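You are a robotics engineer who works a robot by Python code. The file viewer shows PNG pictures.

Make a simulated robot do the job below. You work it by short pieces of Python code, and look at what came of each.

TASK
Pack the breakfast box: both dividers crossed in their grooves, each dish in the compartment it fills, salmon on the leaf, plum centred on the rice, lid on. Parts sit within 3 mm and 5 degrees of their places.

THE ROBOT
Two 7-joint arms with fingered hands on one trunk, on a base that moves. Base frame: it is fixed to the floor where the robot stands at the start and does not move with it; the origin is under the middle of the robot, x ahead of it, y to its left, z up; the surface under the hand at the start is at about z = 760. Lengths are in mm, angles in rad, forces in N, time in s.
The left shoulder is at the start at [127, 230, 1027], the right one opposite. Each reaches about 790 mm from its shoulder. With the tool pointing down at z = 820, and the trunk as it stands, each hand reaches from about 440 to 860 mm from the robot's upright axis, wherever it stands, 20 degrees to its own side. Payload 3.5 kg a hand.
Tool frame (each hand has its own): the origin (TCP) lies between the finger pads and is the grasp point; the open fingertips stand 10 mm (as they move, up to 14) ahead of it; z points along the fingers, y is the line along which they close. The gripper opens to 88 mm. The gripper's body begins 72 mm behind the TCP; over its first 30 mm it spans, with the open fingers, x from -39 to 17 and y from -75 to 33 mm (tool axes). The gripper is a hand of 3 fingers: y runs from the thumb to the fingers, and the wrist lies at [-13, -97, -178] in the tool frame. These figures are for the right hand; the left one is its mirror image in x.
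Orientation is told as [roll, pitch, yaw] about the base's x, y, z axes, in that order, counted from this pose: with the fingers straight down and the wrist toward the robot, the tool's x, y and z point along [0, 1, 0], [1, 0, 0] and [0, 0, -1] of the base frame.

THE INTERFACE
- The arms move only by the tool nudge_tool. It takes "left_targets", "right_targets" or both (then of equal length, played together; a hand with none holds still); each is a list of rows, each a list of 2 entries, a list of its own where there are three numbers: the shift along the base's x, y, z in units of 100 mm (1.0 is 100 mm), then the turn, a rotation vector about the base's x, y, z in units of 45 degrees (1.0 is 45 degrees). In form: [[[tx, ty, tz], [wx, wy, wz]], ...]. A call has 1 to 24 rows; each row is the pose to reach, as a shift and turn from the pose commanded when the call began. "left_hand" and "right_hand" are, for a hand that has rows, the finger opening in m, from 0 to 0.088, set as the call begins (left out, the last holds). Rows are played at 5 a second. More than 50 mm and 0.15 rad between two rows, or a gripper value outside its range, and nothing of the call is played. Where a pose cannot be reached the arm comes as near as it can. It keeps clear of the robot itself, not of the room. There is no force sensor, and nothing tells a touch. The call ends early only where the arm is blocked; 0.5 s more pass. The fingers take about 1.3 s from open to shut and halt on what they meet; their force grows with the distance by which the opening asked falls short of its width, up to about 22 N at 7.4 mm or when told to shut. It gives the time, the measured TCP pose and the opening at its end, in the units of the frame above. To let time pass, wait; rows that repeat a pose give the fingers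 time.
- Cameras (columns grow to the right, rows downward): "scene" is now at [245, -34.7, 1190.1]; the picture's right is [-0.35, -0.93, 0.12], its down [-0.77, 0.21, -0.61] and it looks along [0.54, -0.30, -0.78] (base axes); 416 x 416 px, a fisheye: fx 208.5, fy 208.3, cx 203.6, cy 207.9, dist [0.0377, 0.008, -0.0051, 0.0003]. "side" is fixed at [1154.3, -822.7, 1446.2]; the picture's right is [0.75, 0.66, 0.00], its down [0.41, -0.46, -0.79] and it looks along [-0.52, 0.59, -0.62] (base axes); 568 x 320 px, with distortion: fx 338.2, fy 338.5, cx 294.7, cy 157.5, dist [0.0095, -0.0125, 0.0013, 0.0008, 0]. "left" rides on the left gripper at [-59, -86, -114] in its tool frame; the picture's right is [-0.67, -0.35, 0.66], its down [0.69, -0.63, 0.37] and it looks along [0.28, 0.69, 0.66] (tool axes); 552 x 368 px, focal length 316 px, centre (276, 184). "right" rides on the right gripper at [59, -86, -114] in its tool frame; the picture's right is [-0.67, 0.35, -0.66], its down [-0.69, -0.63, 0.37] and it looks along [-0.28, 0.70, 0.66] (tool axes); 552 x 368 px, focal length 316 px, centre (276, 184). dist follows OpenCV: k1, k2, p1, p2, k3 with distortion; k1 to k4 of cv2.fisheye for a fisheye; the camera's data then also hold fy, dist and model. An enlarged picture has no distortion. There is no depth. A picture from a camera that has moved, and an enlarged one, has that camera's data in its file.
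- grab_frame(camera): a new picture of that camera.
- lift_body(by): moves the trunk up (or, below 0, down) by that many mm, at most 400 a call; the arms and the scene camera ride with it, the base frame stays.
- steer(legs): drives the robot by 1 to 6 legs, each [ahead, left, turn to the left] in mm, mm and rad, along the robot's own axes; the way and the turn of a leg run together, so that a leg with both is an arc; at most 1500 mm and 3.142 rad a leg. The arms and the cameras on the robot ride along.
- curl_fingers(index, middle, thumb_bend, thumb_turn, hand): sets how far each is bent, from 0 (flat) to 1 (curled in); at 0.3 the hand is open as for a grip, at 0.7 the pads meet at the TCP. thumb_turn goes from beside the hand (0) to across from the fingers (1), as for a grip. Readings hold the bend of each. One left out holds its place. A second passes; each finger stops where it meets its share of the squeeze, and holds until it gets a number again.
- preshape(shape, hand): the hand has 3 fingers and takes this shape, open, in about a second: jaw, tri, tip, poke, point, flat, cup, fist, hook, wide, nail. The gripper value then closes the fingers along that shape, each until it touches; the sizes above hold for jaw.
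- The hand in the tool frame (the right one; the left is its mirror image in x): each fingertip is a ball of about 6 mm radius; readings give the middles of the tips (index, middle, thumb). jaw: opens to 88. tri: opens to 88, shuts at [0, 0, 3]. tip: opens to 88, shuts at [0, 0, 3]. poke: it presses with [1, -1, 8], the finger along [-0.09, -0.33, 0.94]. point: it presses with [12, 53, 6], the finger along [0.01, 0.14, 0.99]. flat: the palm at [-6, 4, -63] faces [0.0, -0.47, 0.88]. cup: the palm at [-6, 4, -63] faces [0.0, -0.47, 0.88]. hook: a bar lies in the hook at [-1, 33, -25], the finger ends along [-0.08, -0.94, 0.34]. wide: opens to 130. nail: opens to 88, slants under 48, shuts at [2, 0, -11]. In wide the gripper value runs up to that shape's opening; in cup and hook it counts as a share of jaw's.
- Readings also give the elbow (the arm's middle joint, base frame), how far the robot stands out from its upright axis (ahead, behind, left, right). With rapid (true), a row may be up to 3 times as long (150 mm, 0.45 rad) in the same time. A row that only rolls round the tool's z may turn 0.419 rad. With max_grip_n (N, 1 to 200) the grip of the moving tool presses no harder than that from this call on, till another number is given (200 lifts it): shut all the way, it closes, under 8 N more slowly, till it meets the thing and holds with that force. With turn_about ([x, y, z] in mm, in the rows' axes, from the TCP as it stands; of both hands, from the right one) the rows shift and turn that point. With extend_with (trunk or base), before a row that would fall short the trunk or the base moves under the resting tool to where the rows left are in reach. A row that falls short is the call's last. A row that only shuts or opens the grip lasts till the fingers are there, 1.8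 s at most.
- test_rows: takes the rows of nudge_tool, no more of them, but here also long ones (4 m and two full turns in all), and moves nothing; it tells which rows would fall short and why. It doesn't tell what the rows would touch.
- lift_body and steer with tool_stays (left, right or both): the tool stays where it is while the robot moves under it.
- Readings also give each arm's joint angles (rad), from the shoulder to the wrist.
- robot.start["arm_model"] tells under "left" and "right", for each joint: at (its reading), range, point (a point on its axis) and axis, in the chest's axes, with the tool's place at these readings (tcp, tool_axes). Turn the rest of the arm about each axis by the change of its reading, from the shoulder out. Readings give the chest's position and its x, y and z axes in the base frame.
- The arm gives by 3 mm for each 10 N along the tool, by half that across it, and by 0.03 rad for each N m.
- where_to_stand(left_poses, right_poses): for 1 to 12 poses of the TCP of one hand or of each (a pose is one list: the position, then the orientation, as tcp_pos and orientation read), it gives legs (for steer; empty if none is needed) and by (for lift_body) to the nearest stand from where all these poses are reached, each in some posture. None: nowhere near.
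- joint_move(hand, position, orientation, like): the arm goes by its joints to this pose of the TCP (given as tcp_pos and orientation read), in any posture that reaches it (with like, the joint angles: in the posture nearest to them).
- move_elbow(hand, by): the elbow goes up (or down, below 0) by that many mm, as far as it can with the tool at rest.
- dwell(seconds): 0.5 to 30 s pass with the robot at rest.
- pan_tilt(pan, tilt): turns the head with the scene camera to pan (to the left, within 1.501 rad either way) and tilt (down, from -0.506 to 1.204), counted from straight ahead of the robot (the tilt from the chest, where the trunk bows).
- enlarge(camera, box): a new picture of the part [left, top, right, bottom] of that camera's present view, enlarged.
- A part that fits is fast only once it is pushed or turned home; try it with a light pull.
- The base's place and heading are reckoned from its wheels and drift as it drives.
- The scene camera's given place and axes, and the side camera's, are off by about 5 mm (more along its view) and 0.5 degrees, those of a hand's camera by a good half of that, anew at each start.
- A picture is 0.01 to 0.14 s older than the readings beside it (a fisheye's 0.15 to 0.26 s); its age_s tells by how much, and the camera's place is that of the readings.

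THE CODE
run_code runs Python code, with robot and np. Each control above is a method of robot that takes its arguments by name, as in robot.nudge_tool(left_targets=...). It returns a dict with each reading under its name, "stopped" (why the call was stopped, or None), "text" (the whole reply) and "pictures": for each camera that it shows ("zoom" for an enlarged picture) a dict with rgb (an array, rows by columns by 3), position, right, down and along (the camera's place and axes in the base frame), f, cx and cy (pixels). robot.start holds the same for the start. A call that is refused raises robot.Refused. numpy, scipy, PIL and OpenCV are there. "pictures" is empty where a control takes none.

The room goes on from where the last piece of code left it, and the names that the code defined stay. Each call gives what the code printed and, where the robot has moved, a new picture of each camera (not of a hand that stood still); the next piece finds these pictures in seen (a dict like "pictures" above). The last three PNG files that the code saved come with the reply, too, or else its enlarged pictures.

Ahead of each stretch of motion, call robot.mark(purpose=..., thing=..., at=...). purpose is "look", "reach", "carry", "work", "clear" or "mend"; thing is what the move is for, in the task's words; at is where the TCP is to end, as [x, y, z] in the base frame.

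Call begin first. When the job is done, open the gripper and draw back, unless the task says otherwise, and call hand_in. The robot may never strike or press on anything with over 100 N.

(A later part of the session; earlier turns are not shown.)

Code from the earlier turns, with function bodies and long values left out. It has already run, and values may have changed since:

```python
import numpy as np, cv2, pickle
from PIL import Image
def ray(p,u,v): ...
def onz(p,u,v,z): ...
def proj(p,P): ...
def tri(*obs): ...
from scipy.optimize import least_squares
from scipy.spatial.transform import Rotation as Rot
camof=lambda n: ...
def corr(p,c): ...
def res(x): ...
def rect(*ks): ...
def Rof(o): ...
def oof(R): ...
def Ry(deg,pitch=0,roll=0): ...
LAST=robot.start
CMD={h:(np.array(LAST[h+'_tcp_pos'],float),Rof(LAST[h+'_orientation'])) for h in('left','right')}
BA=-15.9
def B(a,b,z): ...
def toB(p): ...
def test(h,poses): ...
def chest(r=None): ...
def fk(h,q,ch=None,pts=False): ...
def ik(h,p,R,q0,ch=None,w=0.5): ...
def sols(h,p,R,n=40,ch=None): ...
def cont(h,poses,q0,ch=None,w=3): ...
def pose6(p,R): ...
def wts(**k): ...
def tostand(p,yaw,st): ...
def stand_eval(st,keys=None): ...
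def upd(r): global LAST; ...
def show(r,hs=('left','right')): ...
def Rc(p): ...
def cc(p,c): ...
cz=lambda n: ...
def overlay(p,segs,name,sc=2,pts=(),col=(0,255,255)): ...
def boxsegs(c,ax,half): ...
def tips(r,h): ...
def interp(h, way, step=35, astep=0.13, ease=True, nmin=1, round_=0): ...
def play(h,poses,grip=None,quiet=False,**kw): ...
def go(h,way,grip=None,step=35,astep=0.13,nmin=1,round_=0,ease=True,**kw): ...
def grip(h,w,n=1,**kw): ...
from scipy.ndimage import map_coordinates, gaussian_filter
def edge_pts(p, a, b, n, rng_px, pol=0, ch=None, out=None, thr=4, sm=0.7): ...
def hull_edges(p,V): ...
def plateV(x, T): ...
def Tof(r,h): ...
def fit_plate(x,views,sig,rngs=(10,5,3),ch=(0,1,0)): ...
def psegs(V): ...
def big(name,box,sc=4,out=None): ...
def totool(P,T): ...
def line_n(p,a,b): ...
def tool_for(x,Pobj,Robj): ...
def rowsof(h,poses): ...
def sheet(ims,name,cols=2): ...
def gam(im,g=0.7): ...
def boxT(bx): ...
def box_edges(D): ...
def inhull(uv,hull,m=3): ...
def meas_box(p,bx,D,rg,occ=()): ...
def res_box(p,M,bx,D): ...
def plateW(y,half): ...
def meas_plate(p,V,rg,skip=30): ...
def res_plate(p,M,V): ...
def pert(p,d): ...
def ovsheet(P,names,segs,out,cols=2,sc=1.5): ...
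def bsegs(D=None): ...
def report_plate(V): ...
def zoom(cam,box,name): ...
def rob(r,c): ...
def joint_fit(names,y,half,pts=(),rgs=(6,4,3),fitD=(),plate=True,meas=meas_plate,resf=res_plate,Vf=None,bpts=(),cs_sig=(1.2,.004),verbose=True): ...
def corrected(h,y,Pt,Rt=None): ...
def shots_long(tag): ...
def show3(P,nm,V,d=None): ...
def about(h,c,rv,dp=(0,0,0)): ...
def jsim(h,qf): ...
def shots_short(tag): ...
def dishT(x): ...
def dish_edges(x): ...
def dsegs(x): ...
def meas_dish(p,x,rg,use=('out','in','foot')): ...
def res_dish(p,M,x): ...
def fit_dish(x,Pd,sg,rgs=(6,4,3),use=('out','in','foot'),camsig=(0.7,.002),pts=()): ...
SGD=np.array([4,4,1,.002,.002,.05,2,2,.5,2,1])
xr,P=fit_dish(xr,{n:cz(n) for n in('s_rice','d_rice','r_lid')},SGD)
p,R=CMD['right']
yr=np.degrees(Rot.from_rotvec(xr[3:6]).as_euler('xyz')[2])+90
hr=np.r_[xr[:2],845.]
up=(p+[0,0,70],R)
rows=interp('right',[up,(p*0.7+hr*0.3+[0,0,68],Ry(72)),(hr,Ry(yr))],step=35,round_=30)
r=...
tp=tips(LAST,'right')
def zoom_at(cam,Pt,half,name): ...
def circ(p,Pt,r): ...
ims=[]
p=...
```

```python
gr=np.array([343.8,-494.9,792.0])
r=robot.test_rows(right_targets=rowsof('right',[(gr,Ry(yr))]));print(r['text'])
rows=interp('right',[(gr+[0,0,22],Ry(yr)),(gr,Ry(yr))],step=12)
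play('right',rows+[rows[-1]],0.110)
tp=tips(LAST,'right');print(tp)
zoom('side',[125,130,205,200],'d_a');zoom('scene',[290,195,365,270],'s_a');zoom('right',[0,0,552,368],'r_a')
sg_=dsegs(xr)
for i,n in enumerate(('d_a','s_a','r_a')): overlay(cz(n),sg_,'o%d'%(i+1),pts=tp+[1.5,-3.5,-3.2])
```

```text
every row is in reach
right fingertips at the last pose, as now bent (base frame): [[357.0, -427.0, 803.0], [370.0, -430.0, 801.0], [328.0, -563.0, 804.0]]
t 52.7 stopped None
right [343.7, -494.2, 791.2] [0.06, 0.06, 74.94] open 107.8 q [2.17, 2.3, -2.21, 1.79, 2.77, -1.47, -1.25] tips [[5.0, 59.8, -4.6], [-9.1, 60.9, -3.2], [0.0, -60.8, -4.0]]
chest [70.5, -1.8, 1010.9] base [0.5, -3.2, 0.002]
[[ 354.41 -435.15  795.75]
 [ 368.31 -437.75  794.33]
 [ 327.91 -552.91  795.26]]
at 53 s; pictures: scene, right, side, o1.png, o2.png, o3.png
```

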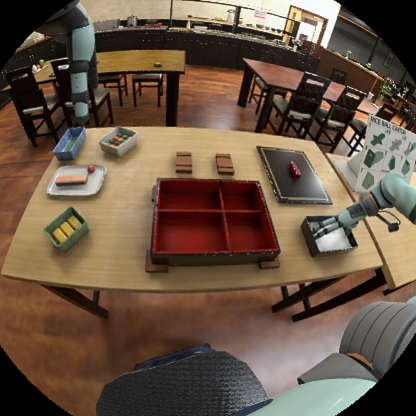

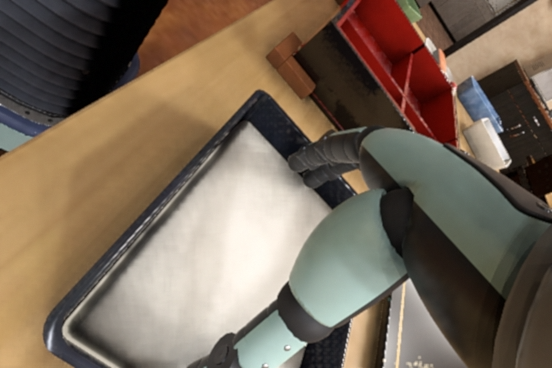

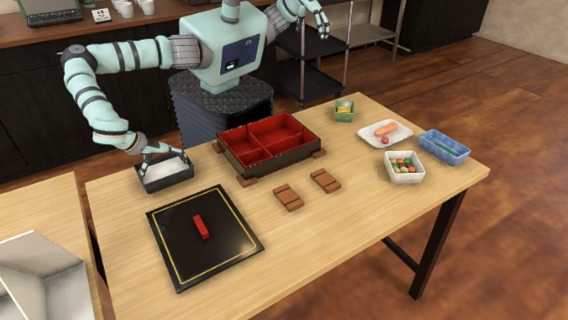

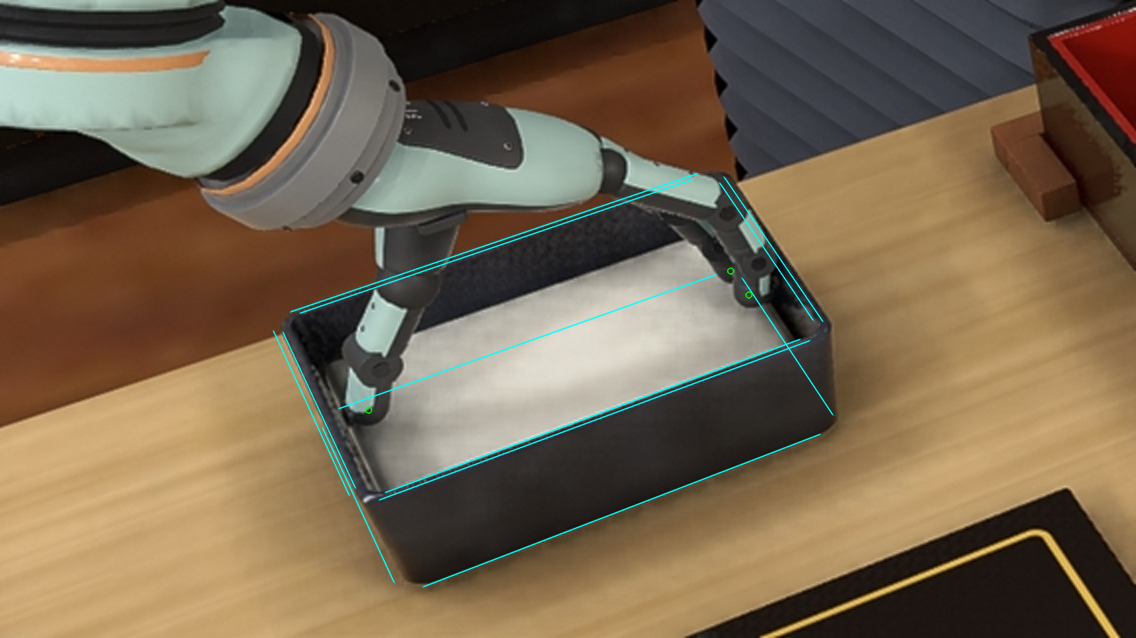

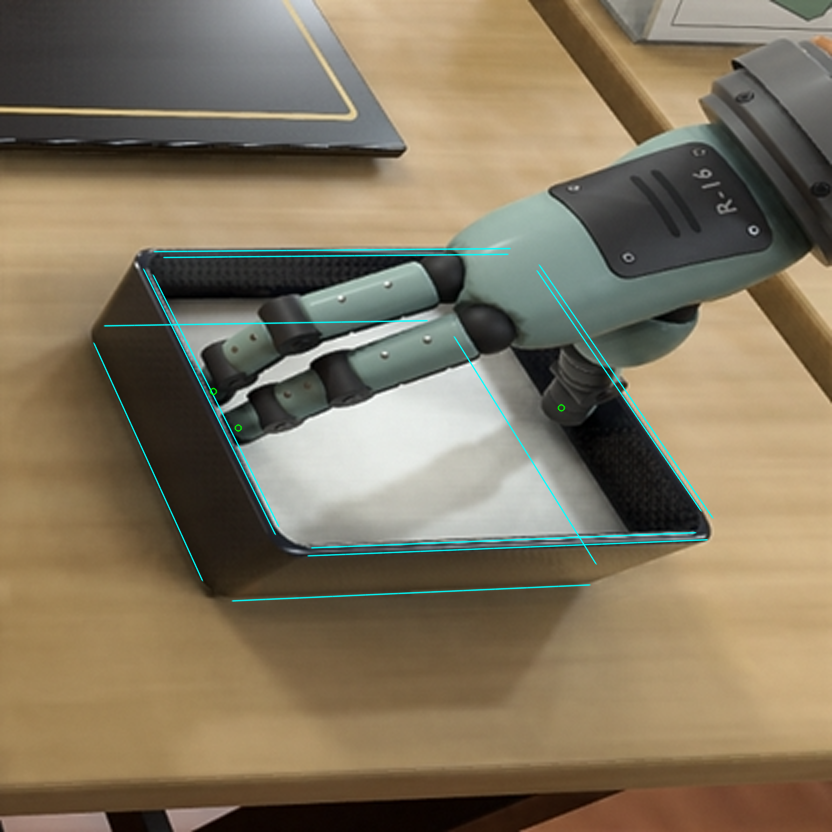

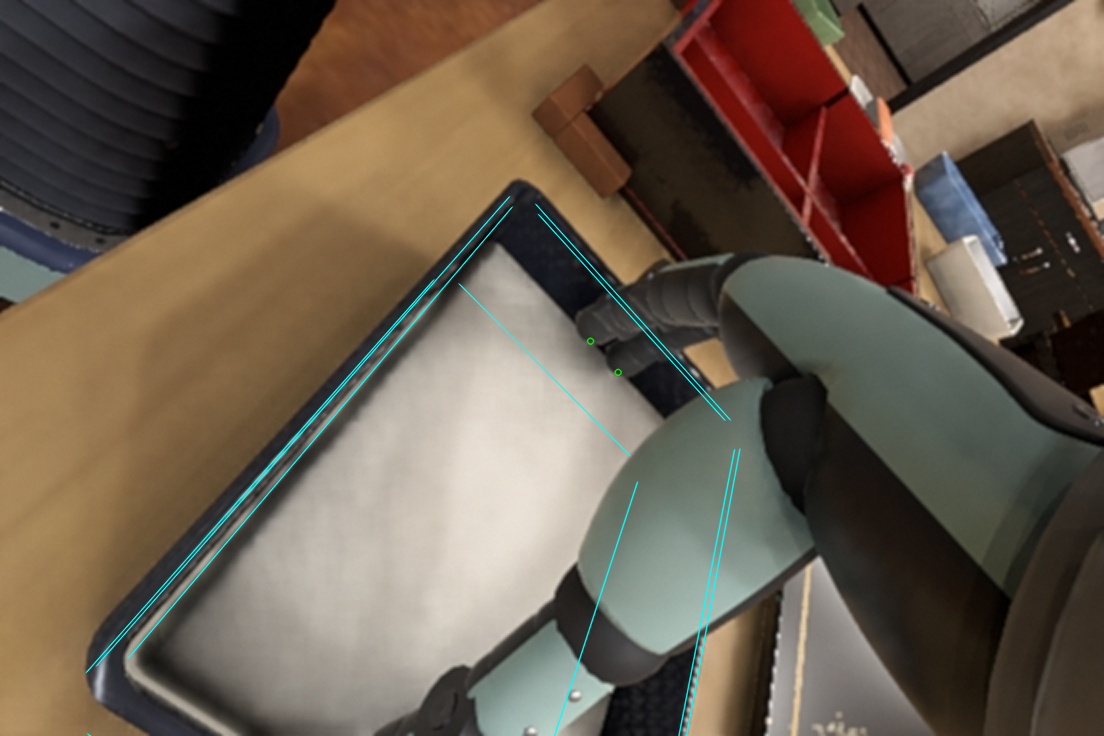

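```python
p,R=CMD['right']
play('right',[(p+[0,0,-1.5],R),(p+[0,0,-3],R),(p+[0,0,-3],R),(p+[0,0,-3],R)],0.128)
print(LAST['right_bend'])
robot.mark(purpose='carry',thing='rice dish',at=B(-41.3,51.3,794).tolist())
p,R=CMD['right']
play('right',[(p+[0,0,z],R) for z in(2,6,11,15,15)])
zoom('side',[125,130,205,200],'d_a');zoom('scene',[290,195,365,270],'s_a');zoom('right',[0,0,552,368],'r_a')
for i,n in enumerate(('d_a','s_a','r_a')): overlay(cz(n),dsegs(xr+np.r_[0,0,15,np.zeros(8)]),'o%d'%(i+1))
```

```text
t 54.0 stopped None
right [342.8, -495.4, 787.9] [0.06, -0.17, 75.23] open 127.8 q [2.17, 2.3, -2.23, 1.78, 2.77, -1.47, -1.26] tips [[4.9, 65.9, -10.2], [-8.9, 64.4, -7.9], [-0.6, -62.2, -7.7]]
chest [70.3, -2.0, 1010.9] base [0.5, -3.2, 0.002]
[0.18, 0.2, 0.1, 1.0]
t 55.5 stopped None
right [345.5, -495.4, 803.0] [0.06, 0.06, 75.46] open 125.1 q [2.18, 2.31, -2.18, 1.79, 2.78, -1.53, -1.2] tips [[4.5, 65.4, -8.1], [-8.3, 65.4, -8.1], [-2.7, -61.0, -5.4]]
chest [70.9, -1.4, 1010.4] base [0.5, -3.2, 0.002]
at 55 s; pictures: scene, right, side, o1.png, o2.png, o3.png
```

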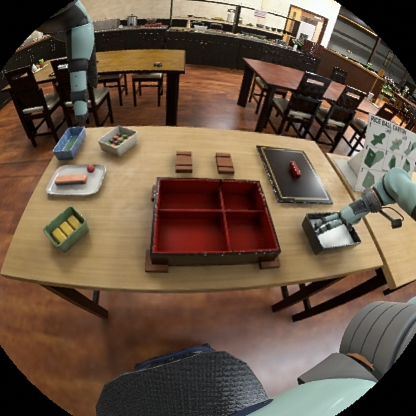

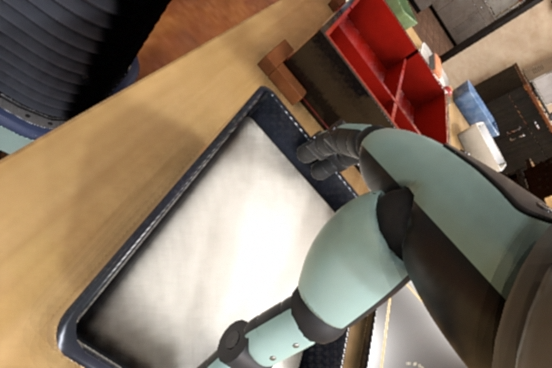

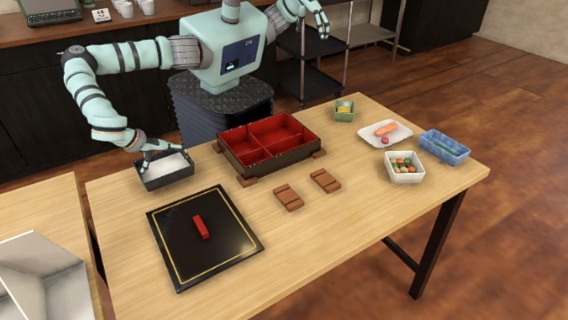

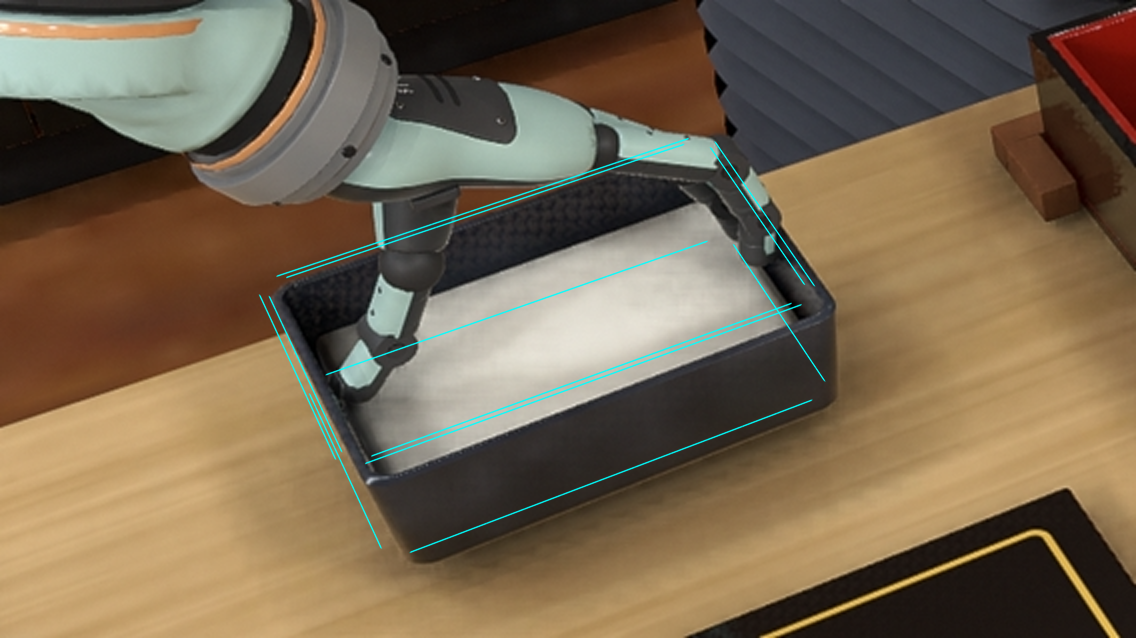

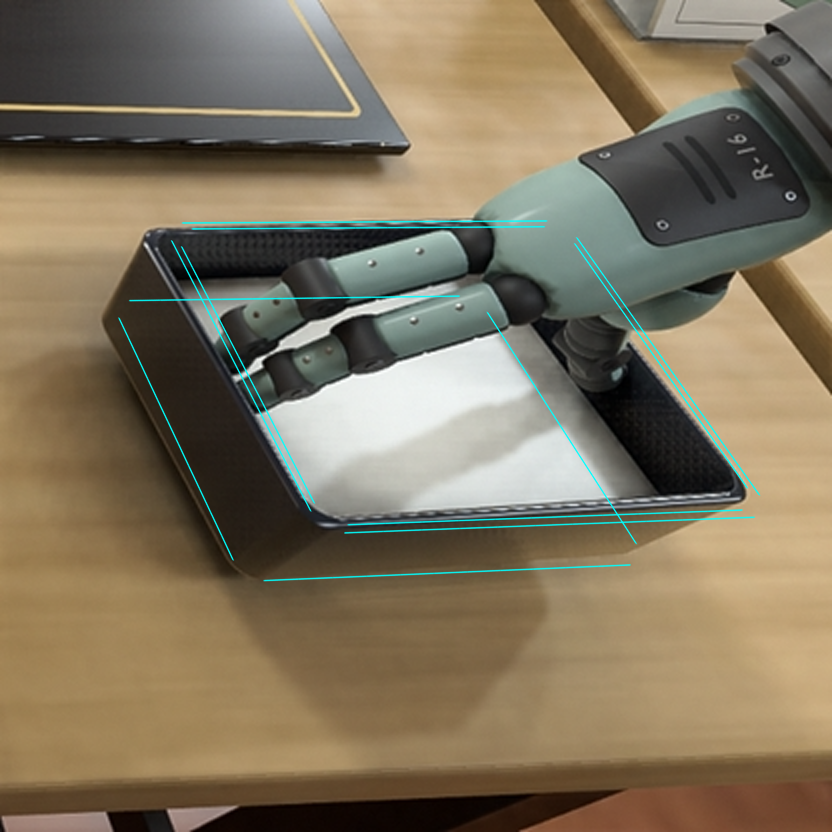

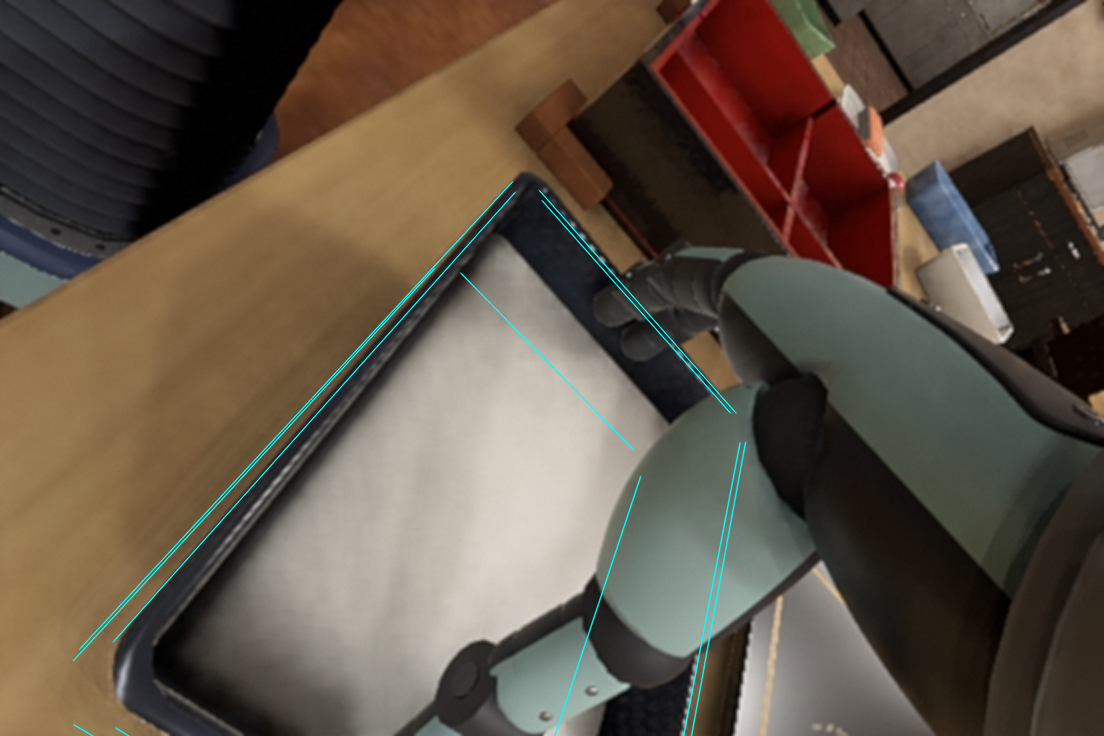

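```python
SGH=np.array([6,6,6,.08,.08,.08,.7,.7,.3,.3,.3])
pts=[('d_a',138.5,145.5,(-1,-1)),('d_a',185,242,(1,-1)),('d_a',418,151.5,(1,1)),('s_a',73.5,114.5,(1,1)),('s_a',161,264,(-1,1)),('s_a',373,248.5,(-1,-1)),('r_a',262,86,(-1,1))]
x1,P=fit_dish(xr+np.r_[2,3,12,np.zeros(8)],{n:cz(n) for n in('d_a','s_a','r_a')},SGH,pts=pts,camsig=(1.2,.004),rgs=(5,3,2.5))
for i,n in enumerate(('d_a','s_a','r_a')): overlay(P[n],dsegs(x1),'o%d'%(i+1))
T=Tof(LAST,'right');print('in tool',totool(x1[:3],T))
```

```text
d_a 161 0.39 | s_a 203 0.42 | r_a 86 0.23
centre [ 349.39 -497.75  814.57] box [ -51.86 -324.26  814.57] rpy [  0.15   2.54 -13.51] dims [54.38 75.03  2.46  3.27 41.34]
in tool [ -4.35  -1.31 -11.58]
at 55 s; pictures: o1.png, o2.png, o3.png
```

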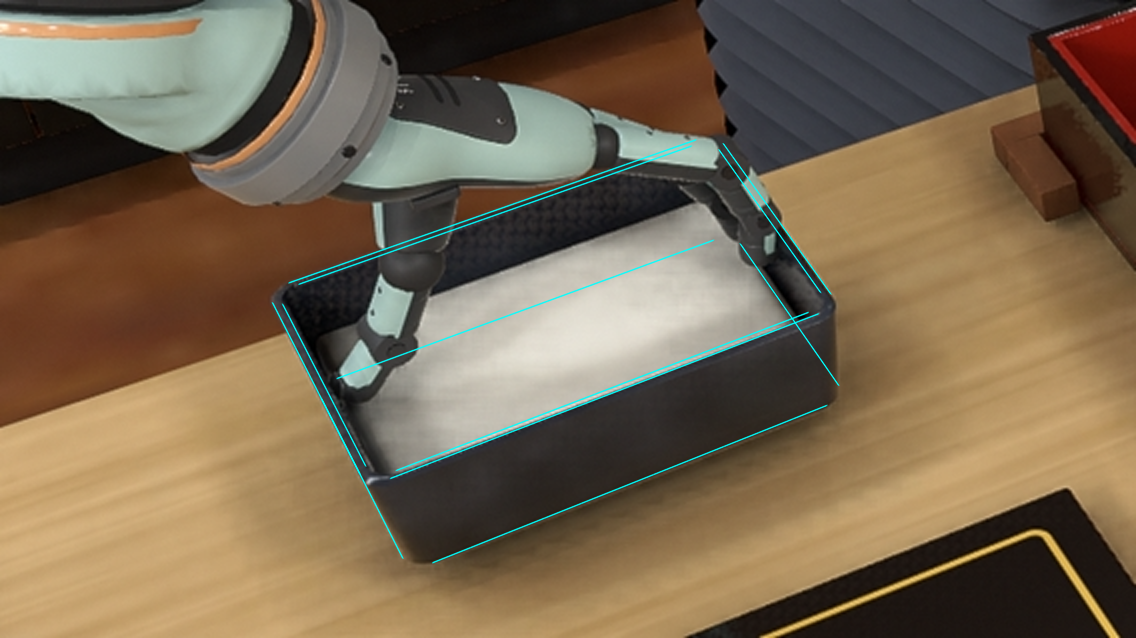

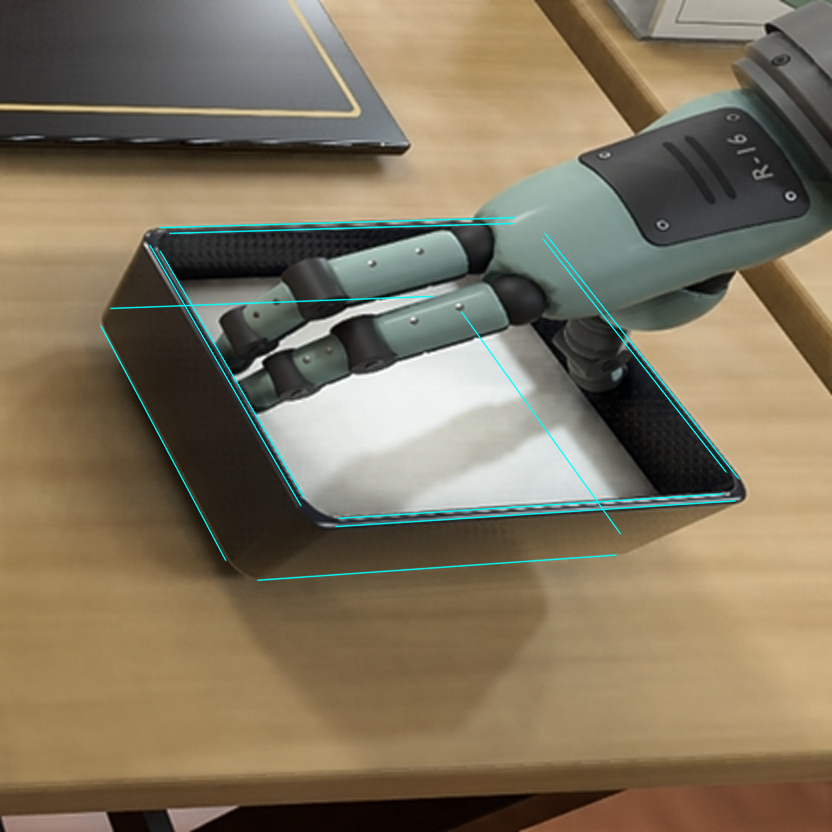

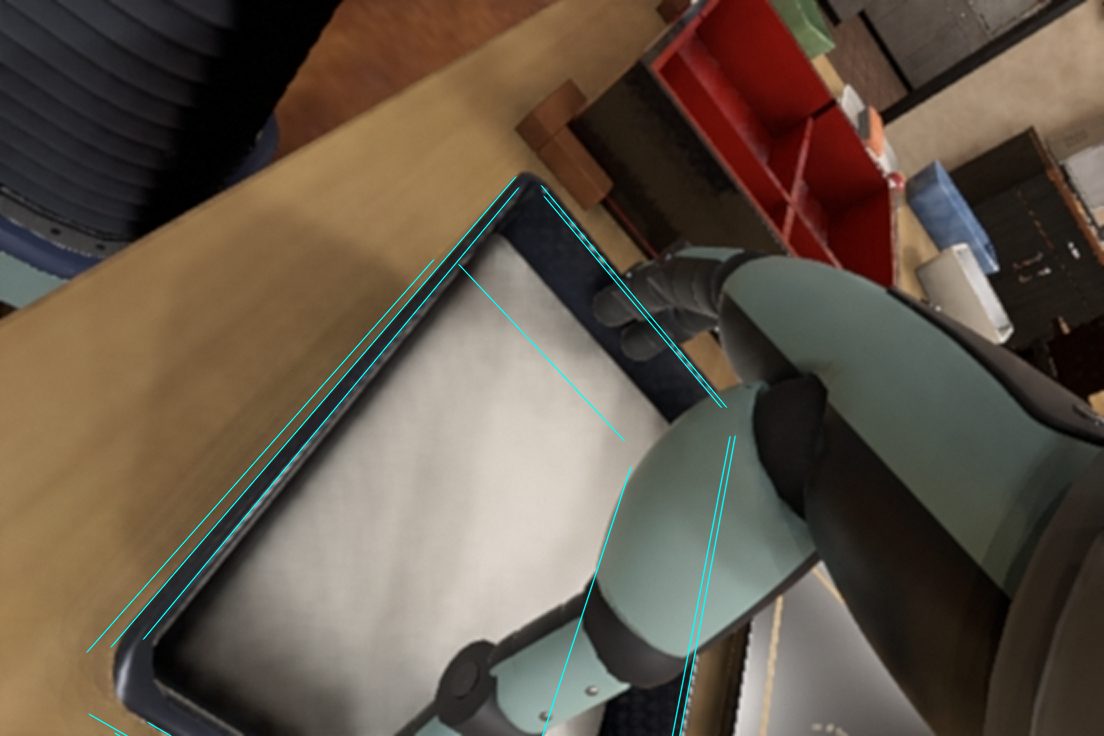

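```python
def corr_d(h,x,Pt,yaw):
    o,Rn=dishT(x);Dl=Rot.from_euler('z',yaw,degrees=True).as_matrix()@Rn.T;p,R=CMD[h]
    return Pt+Dl@(p-o),Dl@R
hov=corr_d('right',x1,B(-41.3,51.3,816.4+41.3+8),BA);p,R=CMD['right']
way=[(p+[0,0,50],R),(p*0.85+hov[0]*0.15+[0,0,56],R),(hov[0]+[0,0,12],hov[1]),hov]
rows=interp('right',way,step=24,round_=24);print(len(rows),hov[0])
r=robot.test_rows(right_targets=rowsof('right',rows[-23:]+[(hov[0]+[0,0,-60],hov[1])]));print(r['text'])
def shots_box(tag,extra=()):
    out=[]
    for cam,box,n in[('scene',[140,165,240,265],'s_%sL'),('scene',[200,165,300,275],'s_%sR'),('side',[210,98,330,180],'d_%s'),('right',[0,0,552,368],'r_%s')]+list(extra):
        zoom(cam,box,n%tag);out.append(n%tag)
    return out
if 'fall short' not in r['text']:
    play('right',rows+[hov])
    nm=shots_box('b',[('left',[432,130,552,368],'l_%s')])
    x2=np.r_[B(-41.3,51.3,865.7),0,0,np.radians(BA),x1[6:]]
    for i,n in enumerate(('s_bL','d_b','r_b')): overlay(cz(n),dsegs(x2)+bsegs(),'o%d'%(i+1))
```

```text
20 [ 457.41 -136.53  854.86]
every row is in reach
right fingertips at the last pose, as now bent (base frame): [[472.0, -72.0, 804.0], [485.0, -76.0, 803.0], [441.0, -195.0, 801.0]]
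t 60.2 stopped None
right [458.5, -136.6, 853.2] [-2.35, 0.34, 72.71] open 119.0 q [2.22, 1.48, -1.89, 2.28, 2.02, -0.68, -0.01] tips [[4.5, 68.6, -8.7], [-9.6, 70.3, -11.0], [-8.9, -56.8, -4.6]]
chest [73.0, -1.0, 1008.8] base [0.5, -3.2, 0.002]
at 60 s; pictures: scene, right, side, o1.png, o2.png, o3.png
```

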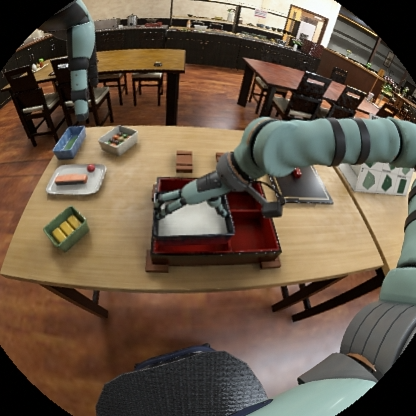

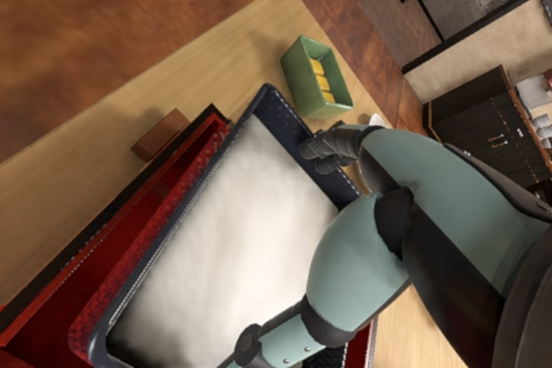

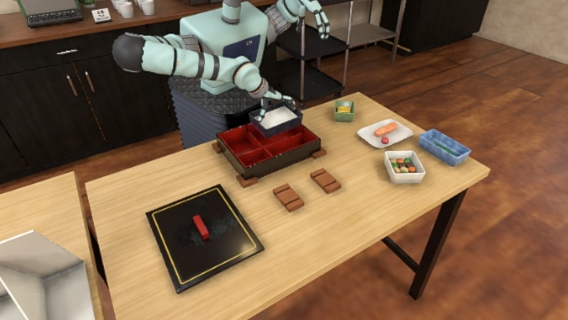

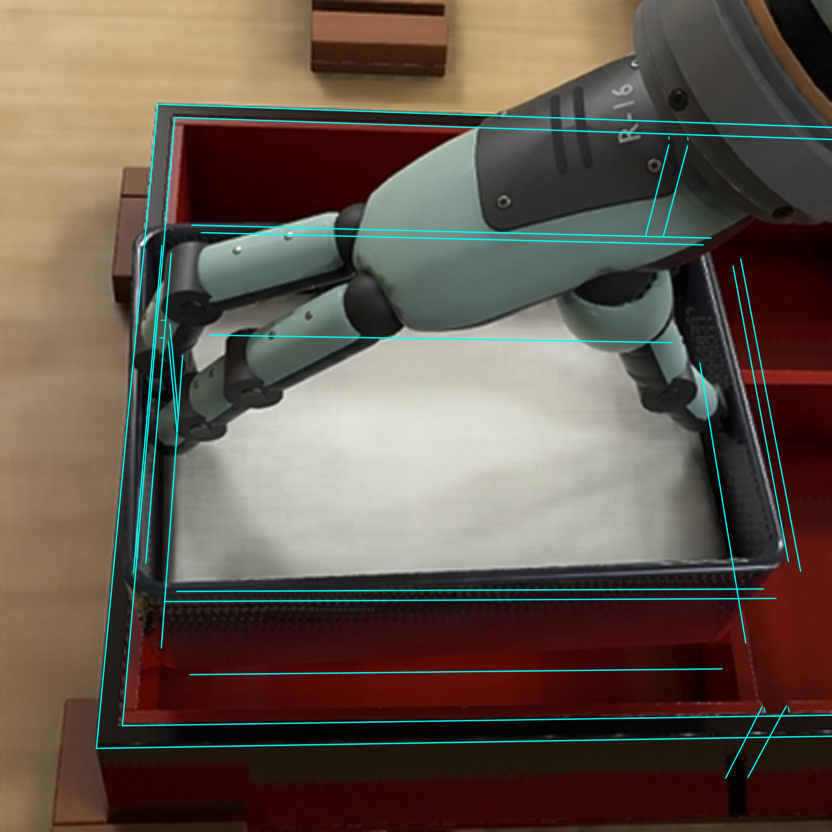

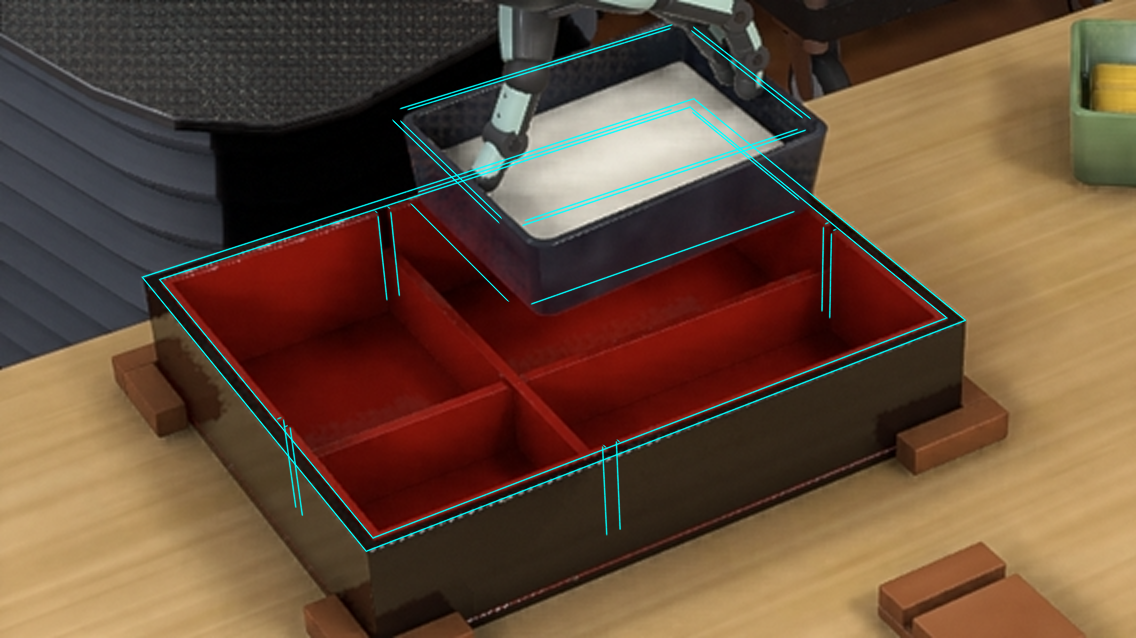

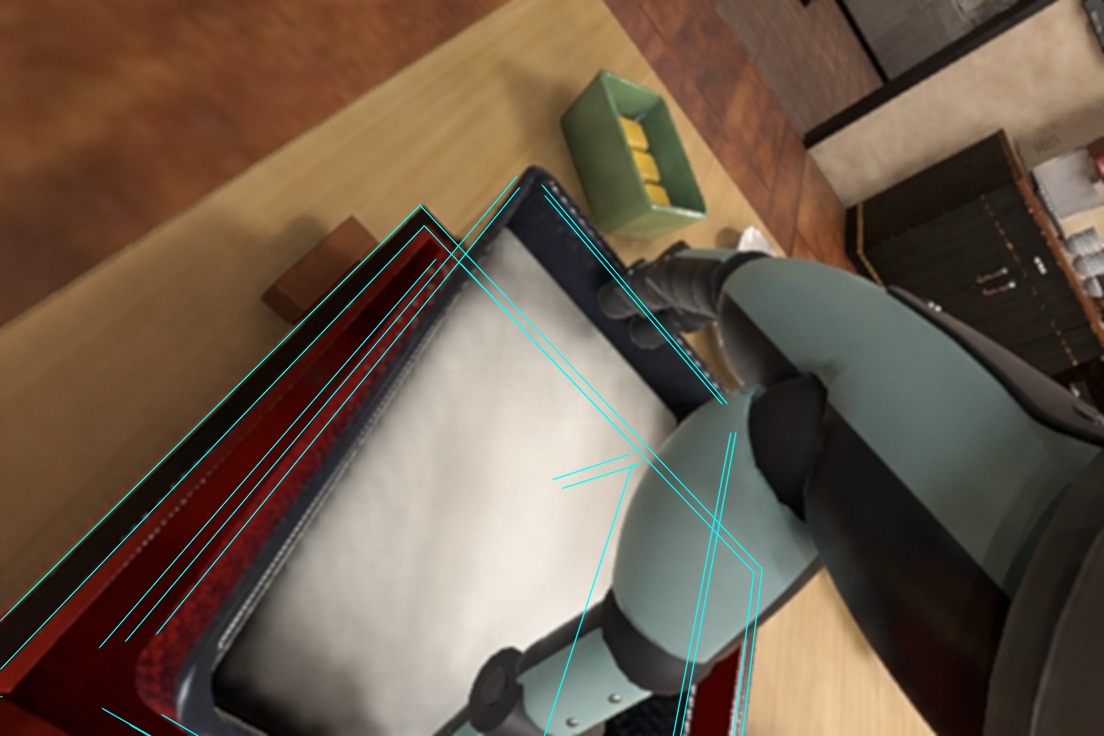

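```python
def cams_by_box(nm,occ=()):
    y_,V_,P_,d_=joint_fit(nm,np.zeros(6),None,plate=False,Vf=lambda y:None,rgs=(5,3),verbose=True);return P_
Pb=cams_by_box(nm)
pts=[('d_b',201,58,(-1,-1)),('d_b',268,123,(1,-1)),('d_b',413,63,(1,1)),('s_bL',68,113,(1,1)),('s_bL',64,296,(-1,1)),('s_bL',392,282,(-1,-1)),('r_b',267,83,(-1,1))]
x2,P=fit_dish(x2+np.r_[5,3,0,0,0,0.03,np.zeros(5)],{n:Pb[n] for n in nm},SGH,pts=pts,camsig=(.4,.001),rgs=(5,3,2.5))
for i,n in enumerate(('s_bL','d_b','l_b')): overlay(P[n],dsegs(x2),'o%d'%(i+1))
T=Tof(LAST,'right');print('in tool',totool(x2[:3],T))
```

```text
s_bL 202 0.18 0  | s_bR 194 0.16 0  | d_b 357 0.2 0  | r_b 104 0.44 0  | l_b 112 0.27 0  | 
{'d': [-0.65, -0.65, 0.7, 0.01, -0.0, 0.04], 'l': [0.29, 0.06, -0.24, -0.1, 0.05, -0.08], 'r': [-0.47, 0.35, -0.04, 0.02, -0.14, -0.05], 's': [0.08, 0.52, -0.4, 0.01, 0.05, 0.03]} {}
s_bL 177 0.63 | s_bR 98 0.67 | d_b 197 0.40 | r_b 118 0.37 | l_b 66 0.43
centre [ 467.56 -136.33  864.84] box [-37.22  55.71 864.84] rpy [  0.89   2.07 -12.85] dims [55.19 75.26  2.61  3.6  41.15]
in tool [ -9.04   2.88 -11.3 ]
at 60 s; pictures: o1.png, o2.png, o3.png
```

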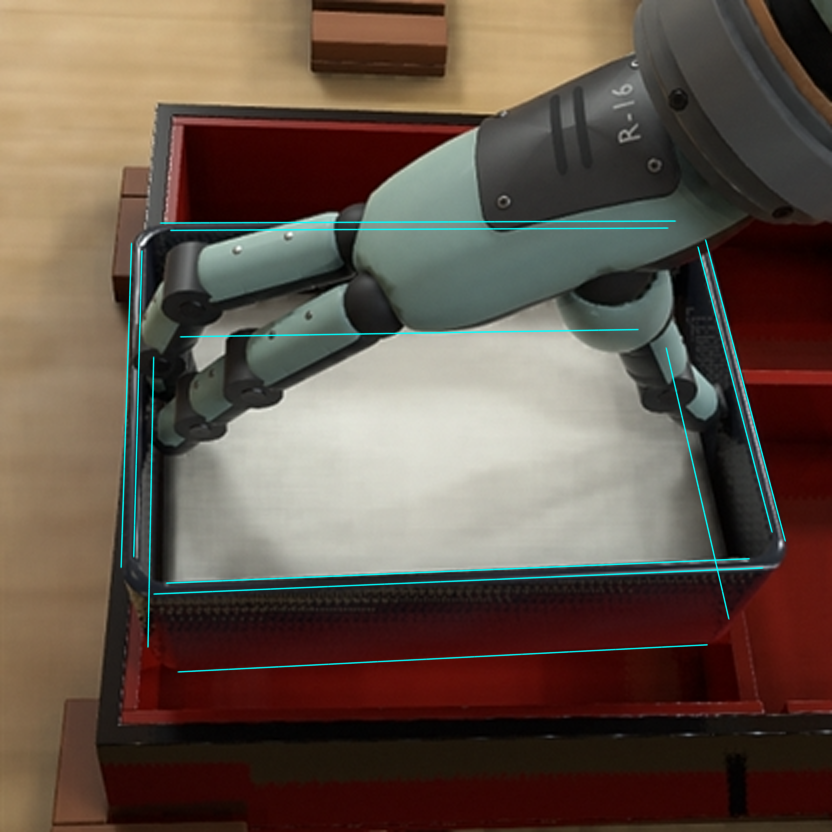

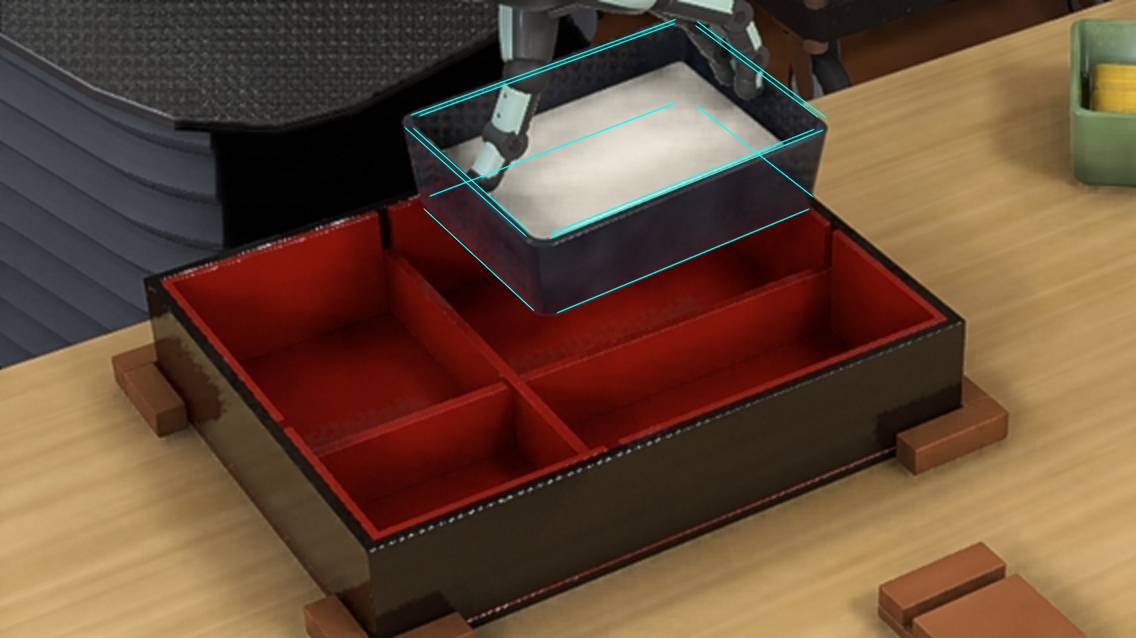

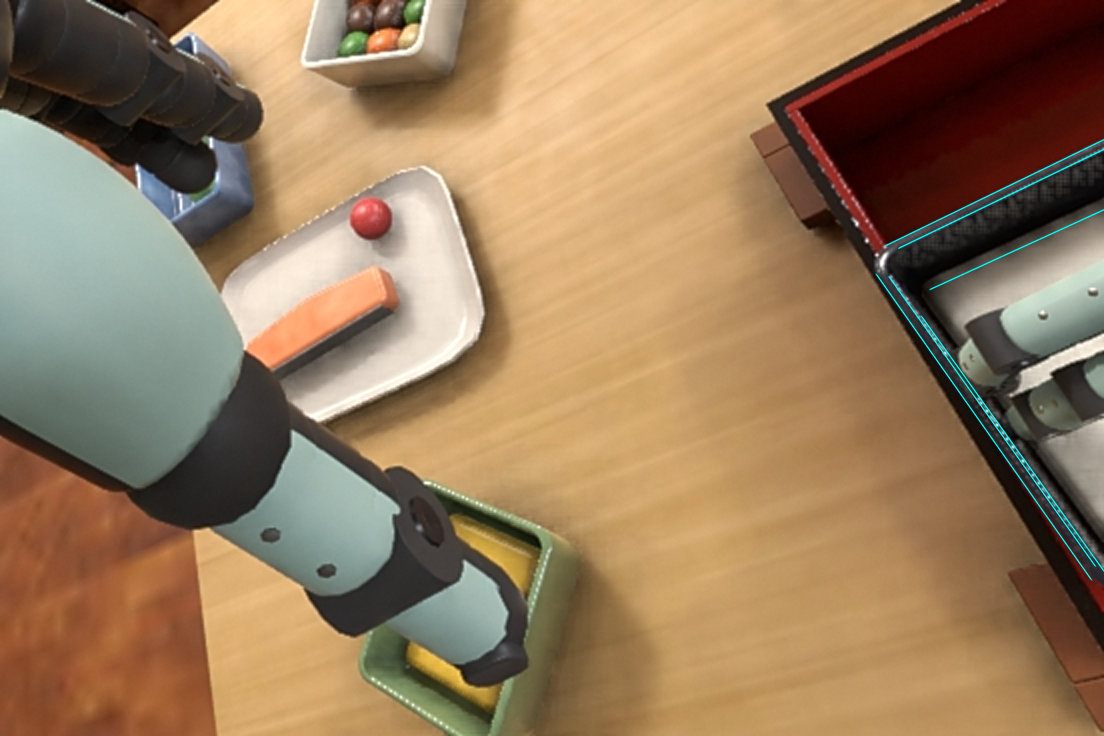

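```python
t1=corr_d('right',x2,B(-41.8,50.8,862),BA-0.2);t2=corr_d('right',x2,B(-41.8,50.8,846),BA-0.2)
play('right',interp('right',[t1],nmin=2,ease=False)+[(t1[0]+(t2[0]-t1[0])*t,t2[1]) for t in(0.25,0.65,1,1)])
nm=shots_box('c',[('left',[432,130,552,368],'l_%s')])
Pb=cams_by_box(nm)
x3,P=fit_dish(np.r_[B(-41.3,51.3,846),0,0,np.radians(BA),x2[6:]],{n:Pb[n] for n in nm},SGH*np.r_[np.ones(6),np.ones(5)*.3],camsig=(.4,.001),rgs=(9,6,4,2.5))
for i,n in enumerate(('s_cL','d_c','l_c')): overlay(P[n],dsegs(x3),'o%d'%(i+1))
```

```text
t 61.9 stopped None
right [452.0, -137.3, 835.3] [-4.7, 0.57, 69.44] open 129.3 q [2.22, 1.48, -1.94, 2.34, 1.74, -0.62, 0.22] tips [[5.6, 70.0, -12.0], [-10.3, 69.7, -9.7], [-0.4, -71.6, -13.3]]
chest [72.6, -0.9, 1008.9] base [0.5, -3.2, 0.002]
s_cL 238 0.12 0  | s_cR 207 0.14 0  | d_c 391 0.2 0  | r_c 189 0.25 0  | l_c 133 0.22 0  | 
{'d': [-0.83, -1.0, 0.41, -0.03, 0.03, 0.1], 'l': [0.09, -0.21, -0.3, 0.04, 0.05, -0.07], 'r': [0.11, 1.89, 1.08, -0.07, -0.2, 0.04], 's': [-0.34, -0.18, 0.41, -0.0, 0.06, 0.12]} {}
s_cL 142 0.76 | s_cR 70 0.75 | d_c 75 0.71 | r_c 39 1.04 | l_c 39 0.90
centre [ 461.42 -136.25  841.91] box [-43.15  54.09 841.91] rpy [  0.14  -0.82 -15.46] dims [55.14 75.26  2.64  3.61 41.15]
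at 62 s; pictures: scene, right, side, o1.png, o2.png, o3.png
```

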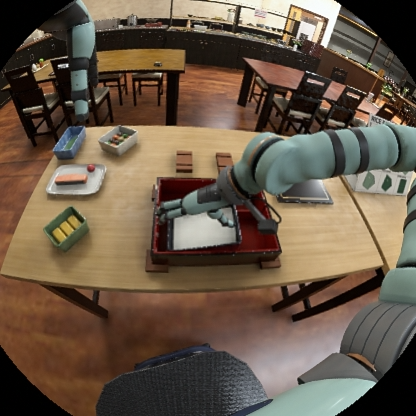

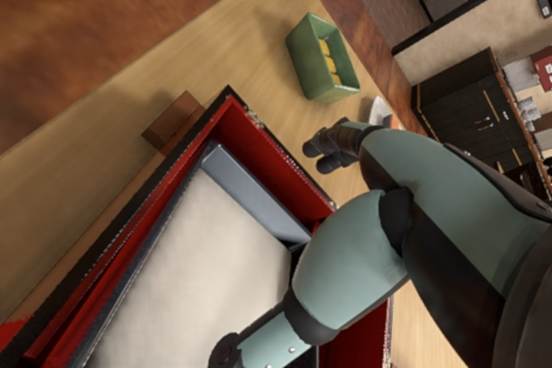

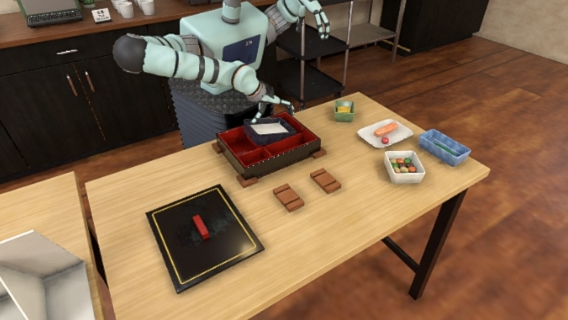

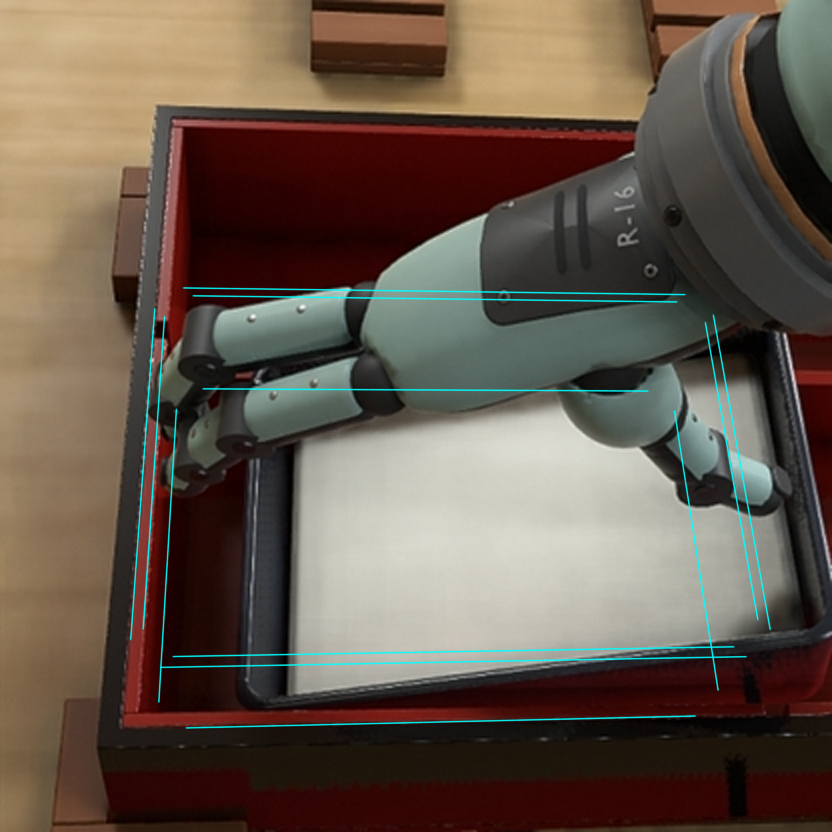

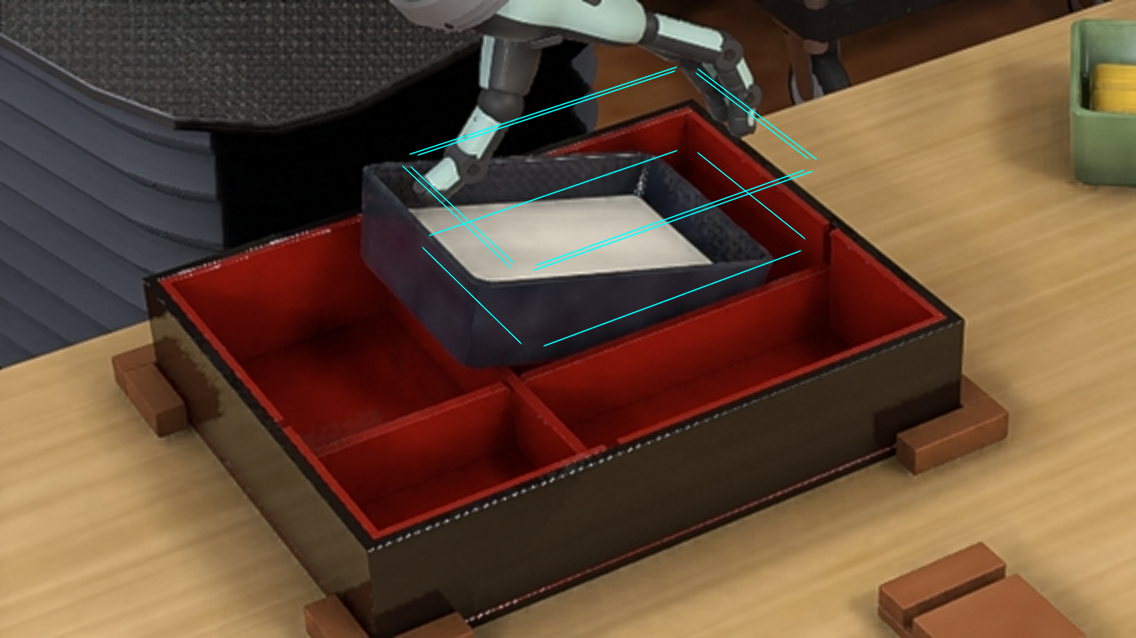

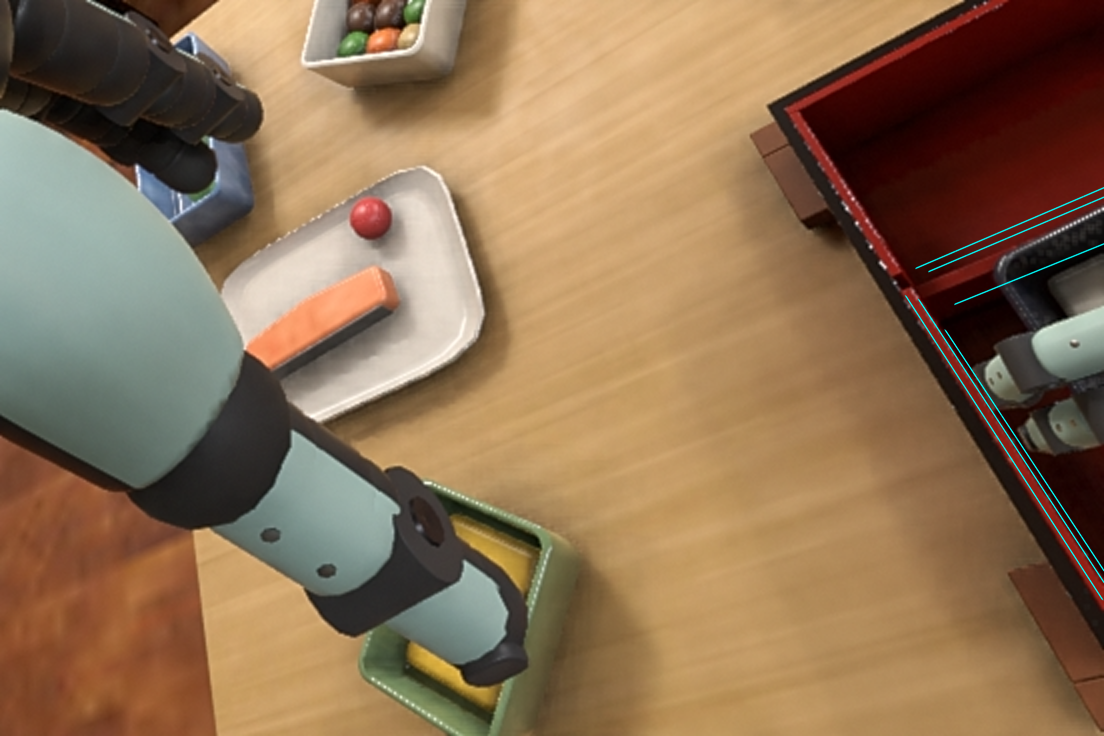

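```python
pts=[('d_c',182,83.5,(-1,-1)),('d_c',234,143.5,(1,-1)),('d_c',386,130.5,(1,1)),('d_c',322.5,76.5,(-1,1)),('s_cL',120,351,(-1,1)),('r_c',213,143,(-1,1)),('l_c',498,131,(1,1))]
x0_=np.r_[B(-42,35,823),(Rot.from_euler('z',BA,degrees=True)*Rot.from_euler('x',-13,degrees=True)).as_rotvec(),x2[6:]]
x3,P=fit_dish(x0_,{n:Pb[n] for n in nm},np.r_[[10]*3,[.1]*3,[.2]*5],pts=pts,camsig=(.4,.001),rgs=(5,4,2.5))
for i,n in enumerate(('s_cR','d_c','r_c')): overlay(P[n],dsegs(x3),'o%d'%(i+1))
o,R=dishT(x3)
for s in((1,1),(-1,1),(1,-1),(-1,-1)): print(s,'rim',toB(o+R@[s[0]*x3[6],s[1]*x3[7],0]),'foot',toB(o+R@[s[0]*(x3[6]-x3[9]),s[1]*(x3[7]-x3[9]),-x3[10]]))
print([toB(t) for t in tips(LAST,'right')])
```

```text
s_cL 154 0.93 | s_cR 92 0.60 | d_c 203 0.59 | r_c 110 0.75 | l_c 26 0.68
centre [ 459.01 -158.04  825.7 ] box [-39.5   32.48 825.7 ] rpy [-15.5   -0.15 -17.12] dims [55.03 75.16  2.54  3.61 41.16]
(1, 1) rim [ 17.11 103.72 805.76] foot [ 13.3   89.33 767.05]
(-1, 1) rim [-92.92 106.07 805.47] foot [-89.52  91.52 766.78]
(1, -1) rim [ 13.92 -41.1  845.93] foot [ 10.26 -48.55 805.3 ]
(-1, -1) rim [-96.11 -38.76 845.64] foot [-92.56 -46.36 805.03]
[array([-52.77, 120.92, 846.1 ]), array([-36.82, 119.31, 845.11]), array([-58.41, -20.66, 849.3 ])]
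at 62 s; pictures: o1.png, o2.png, o3.png
```

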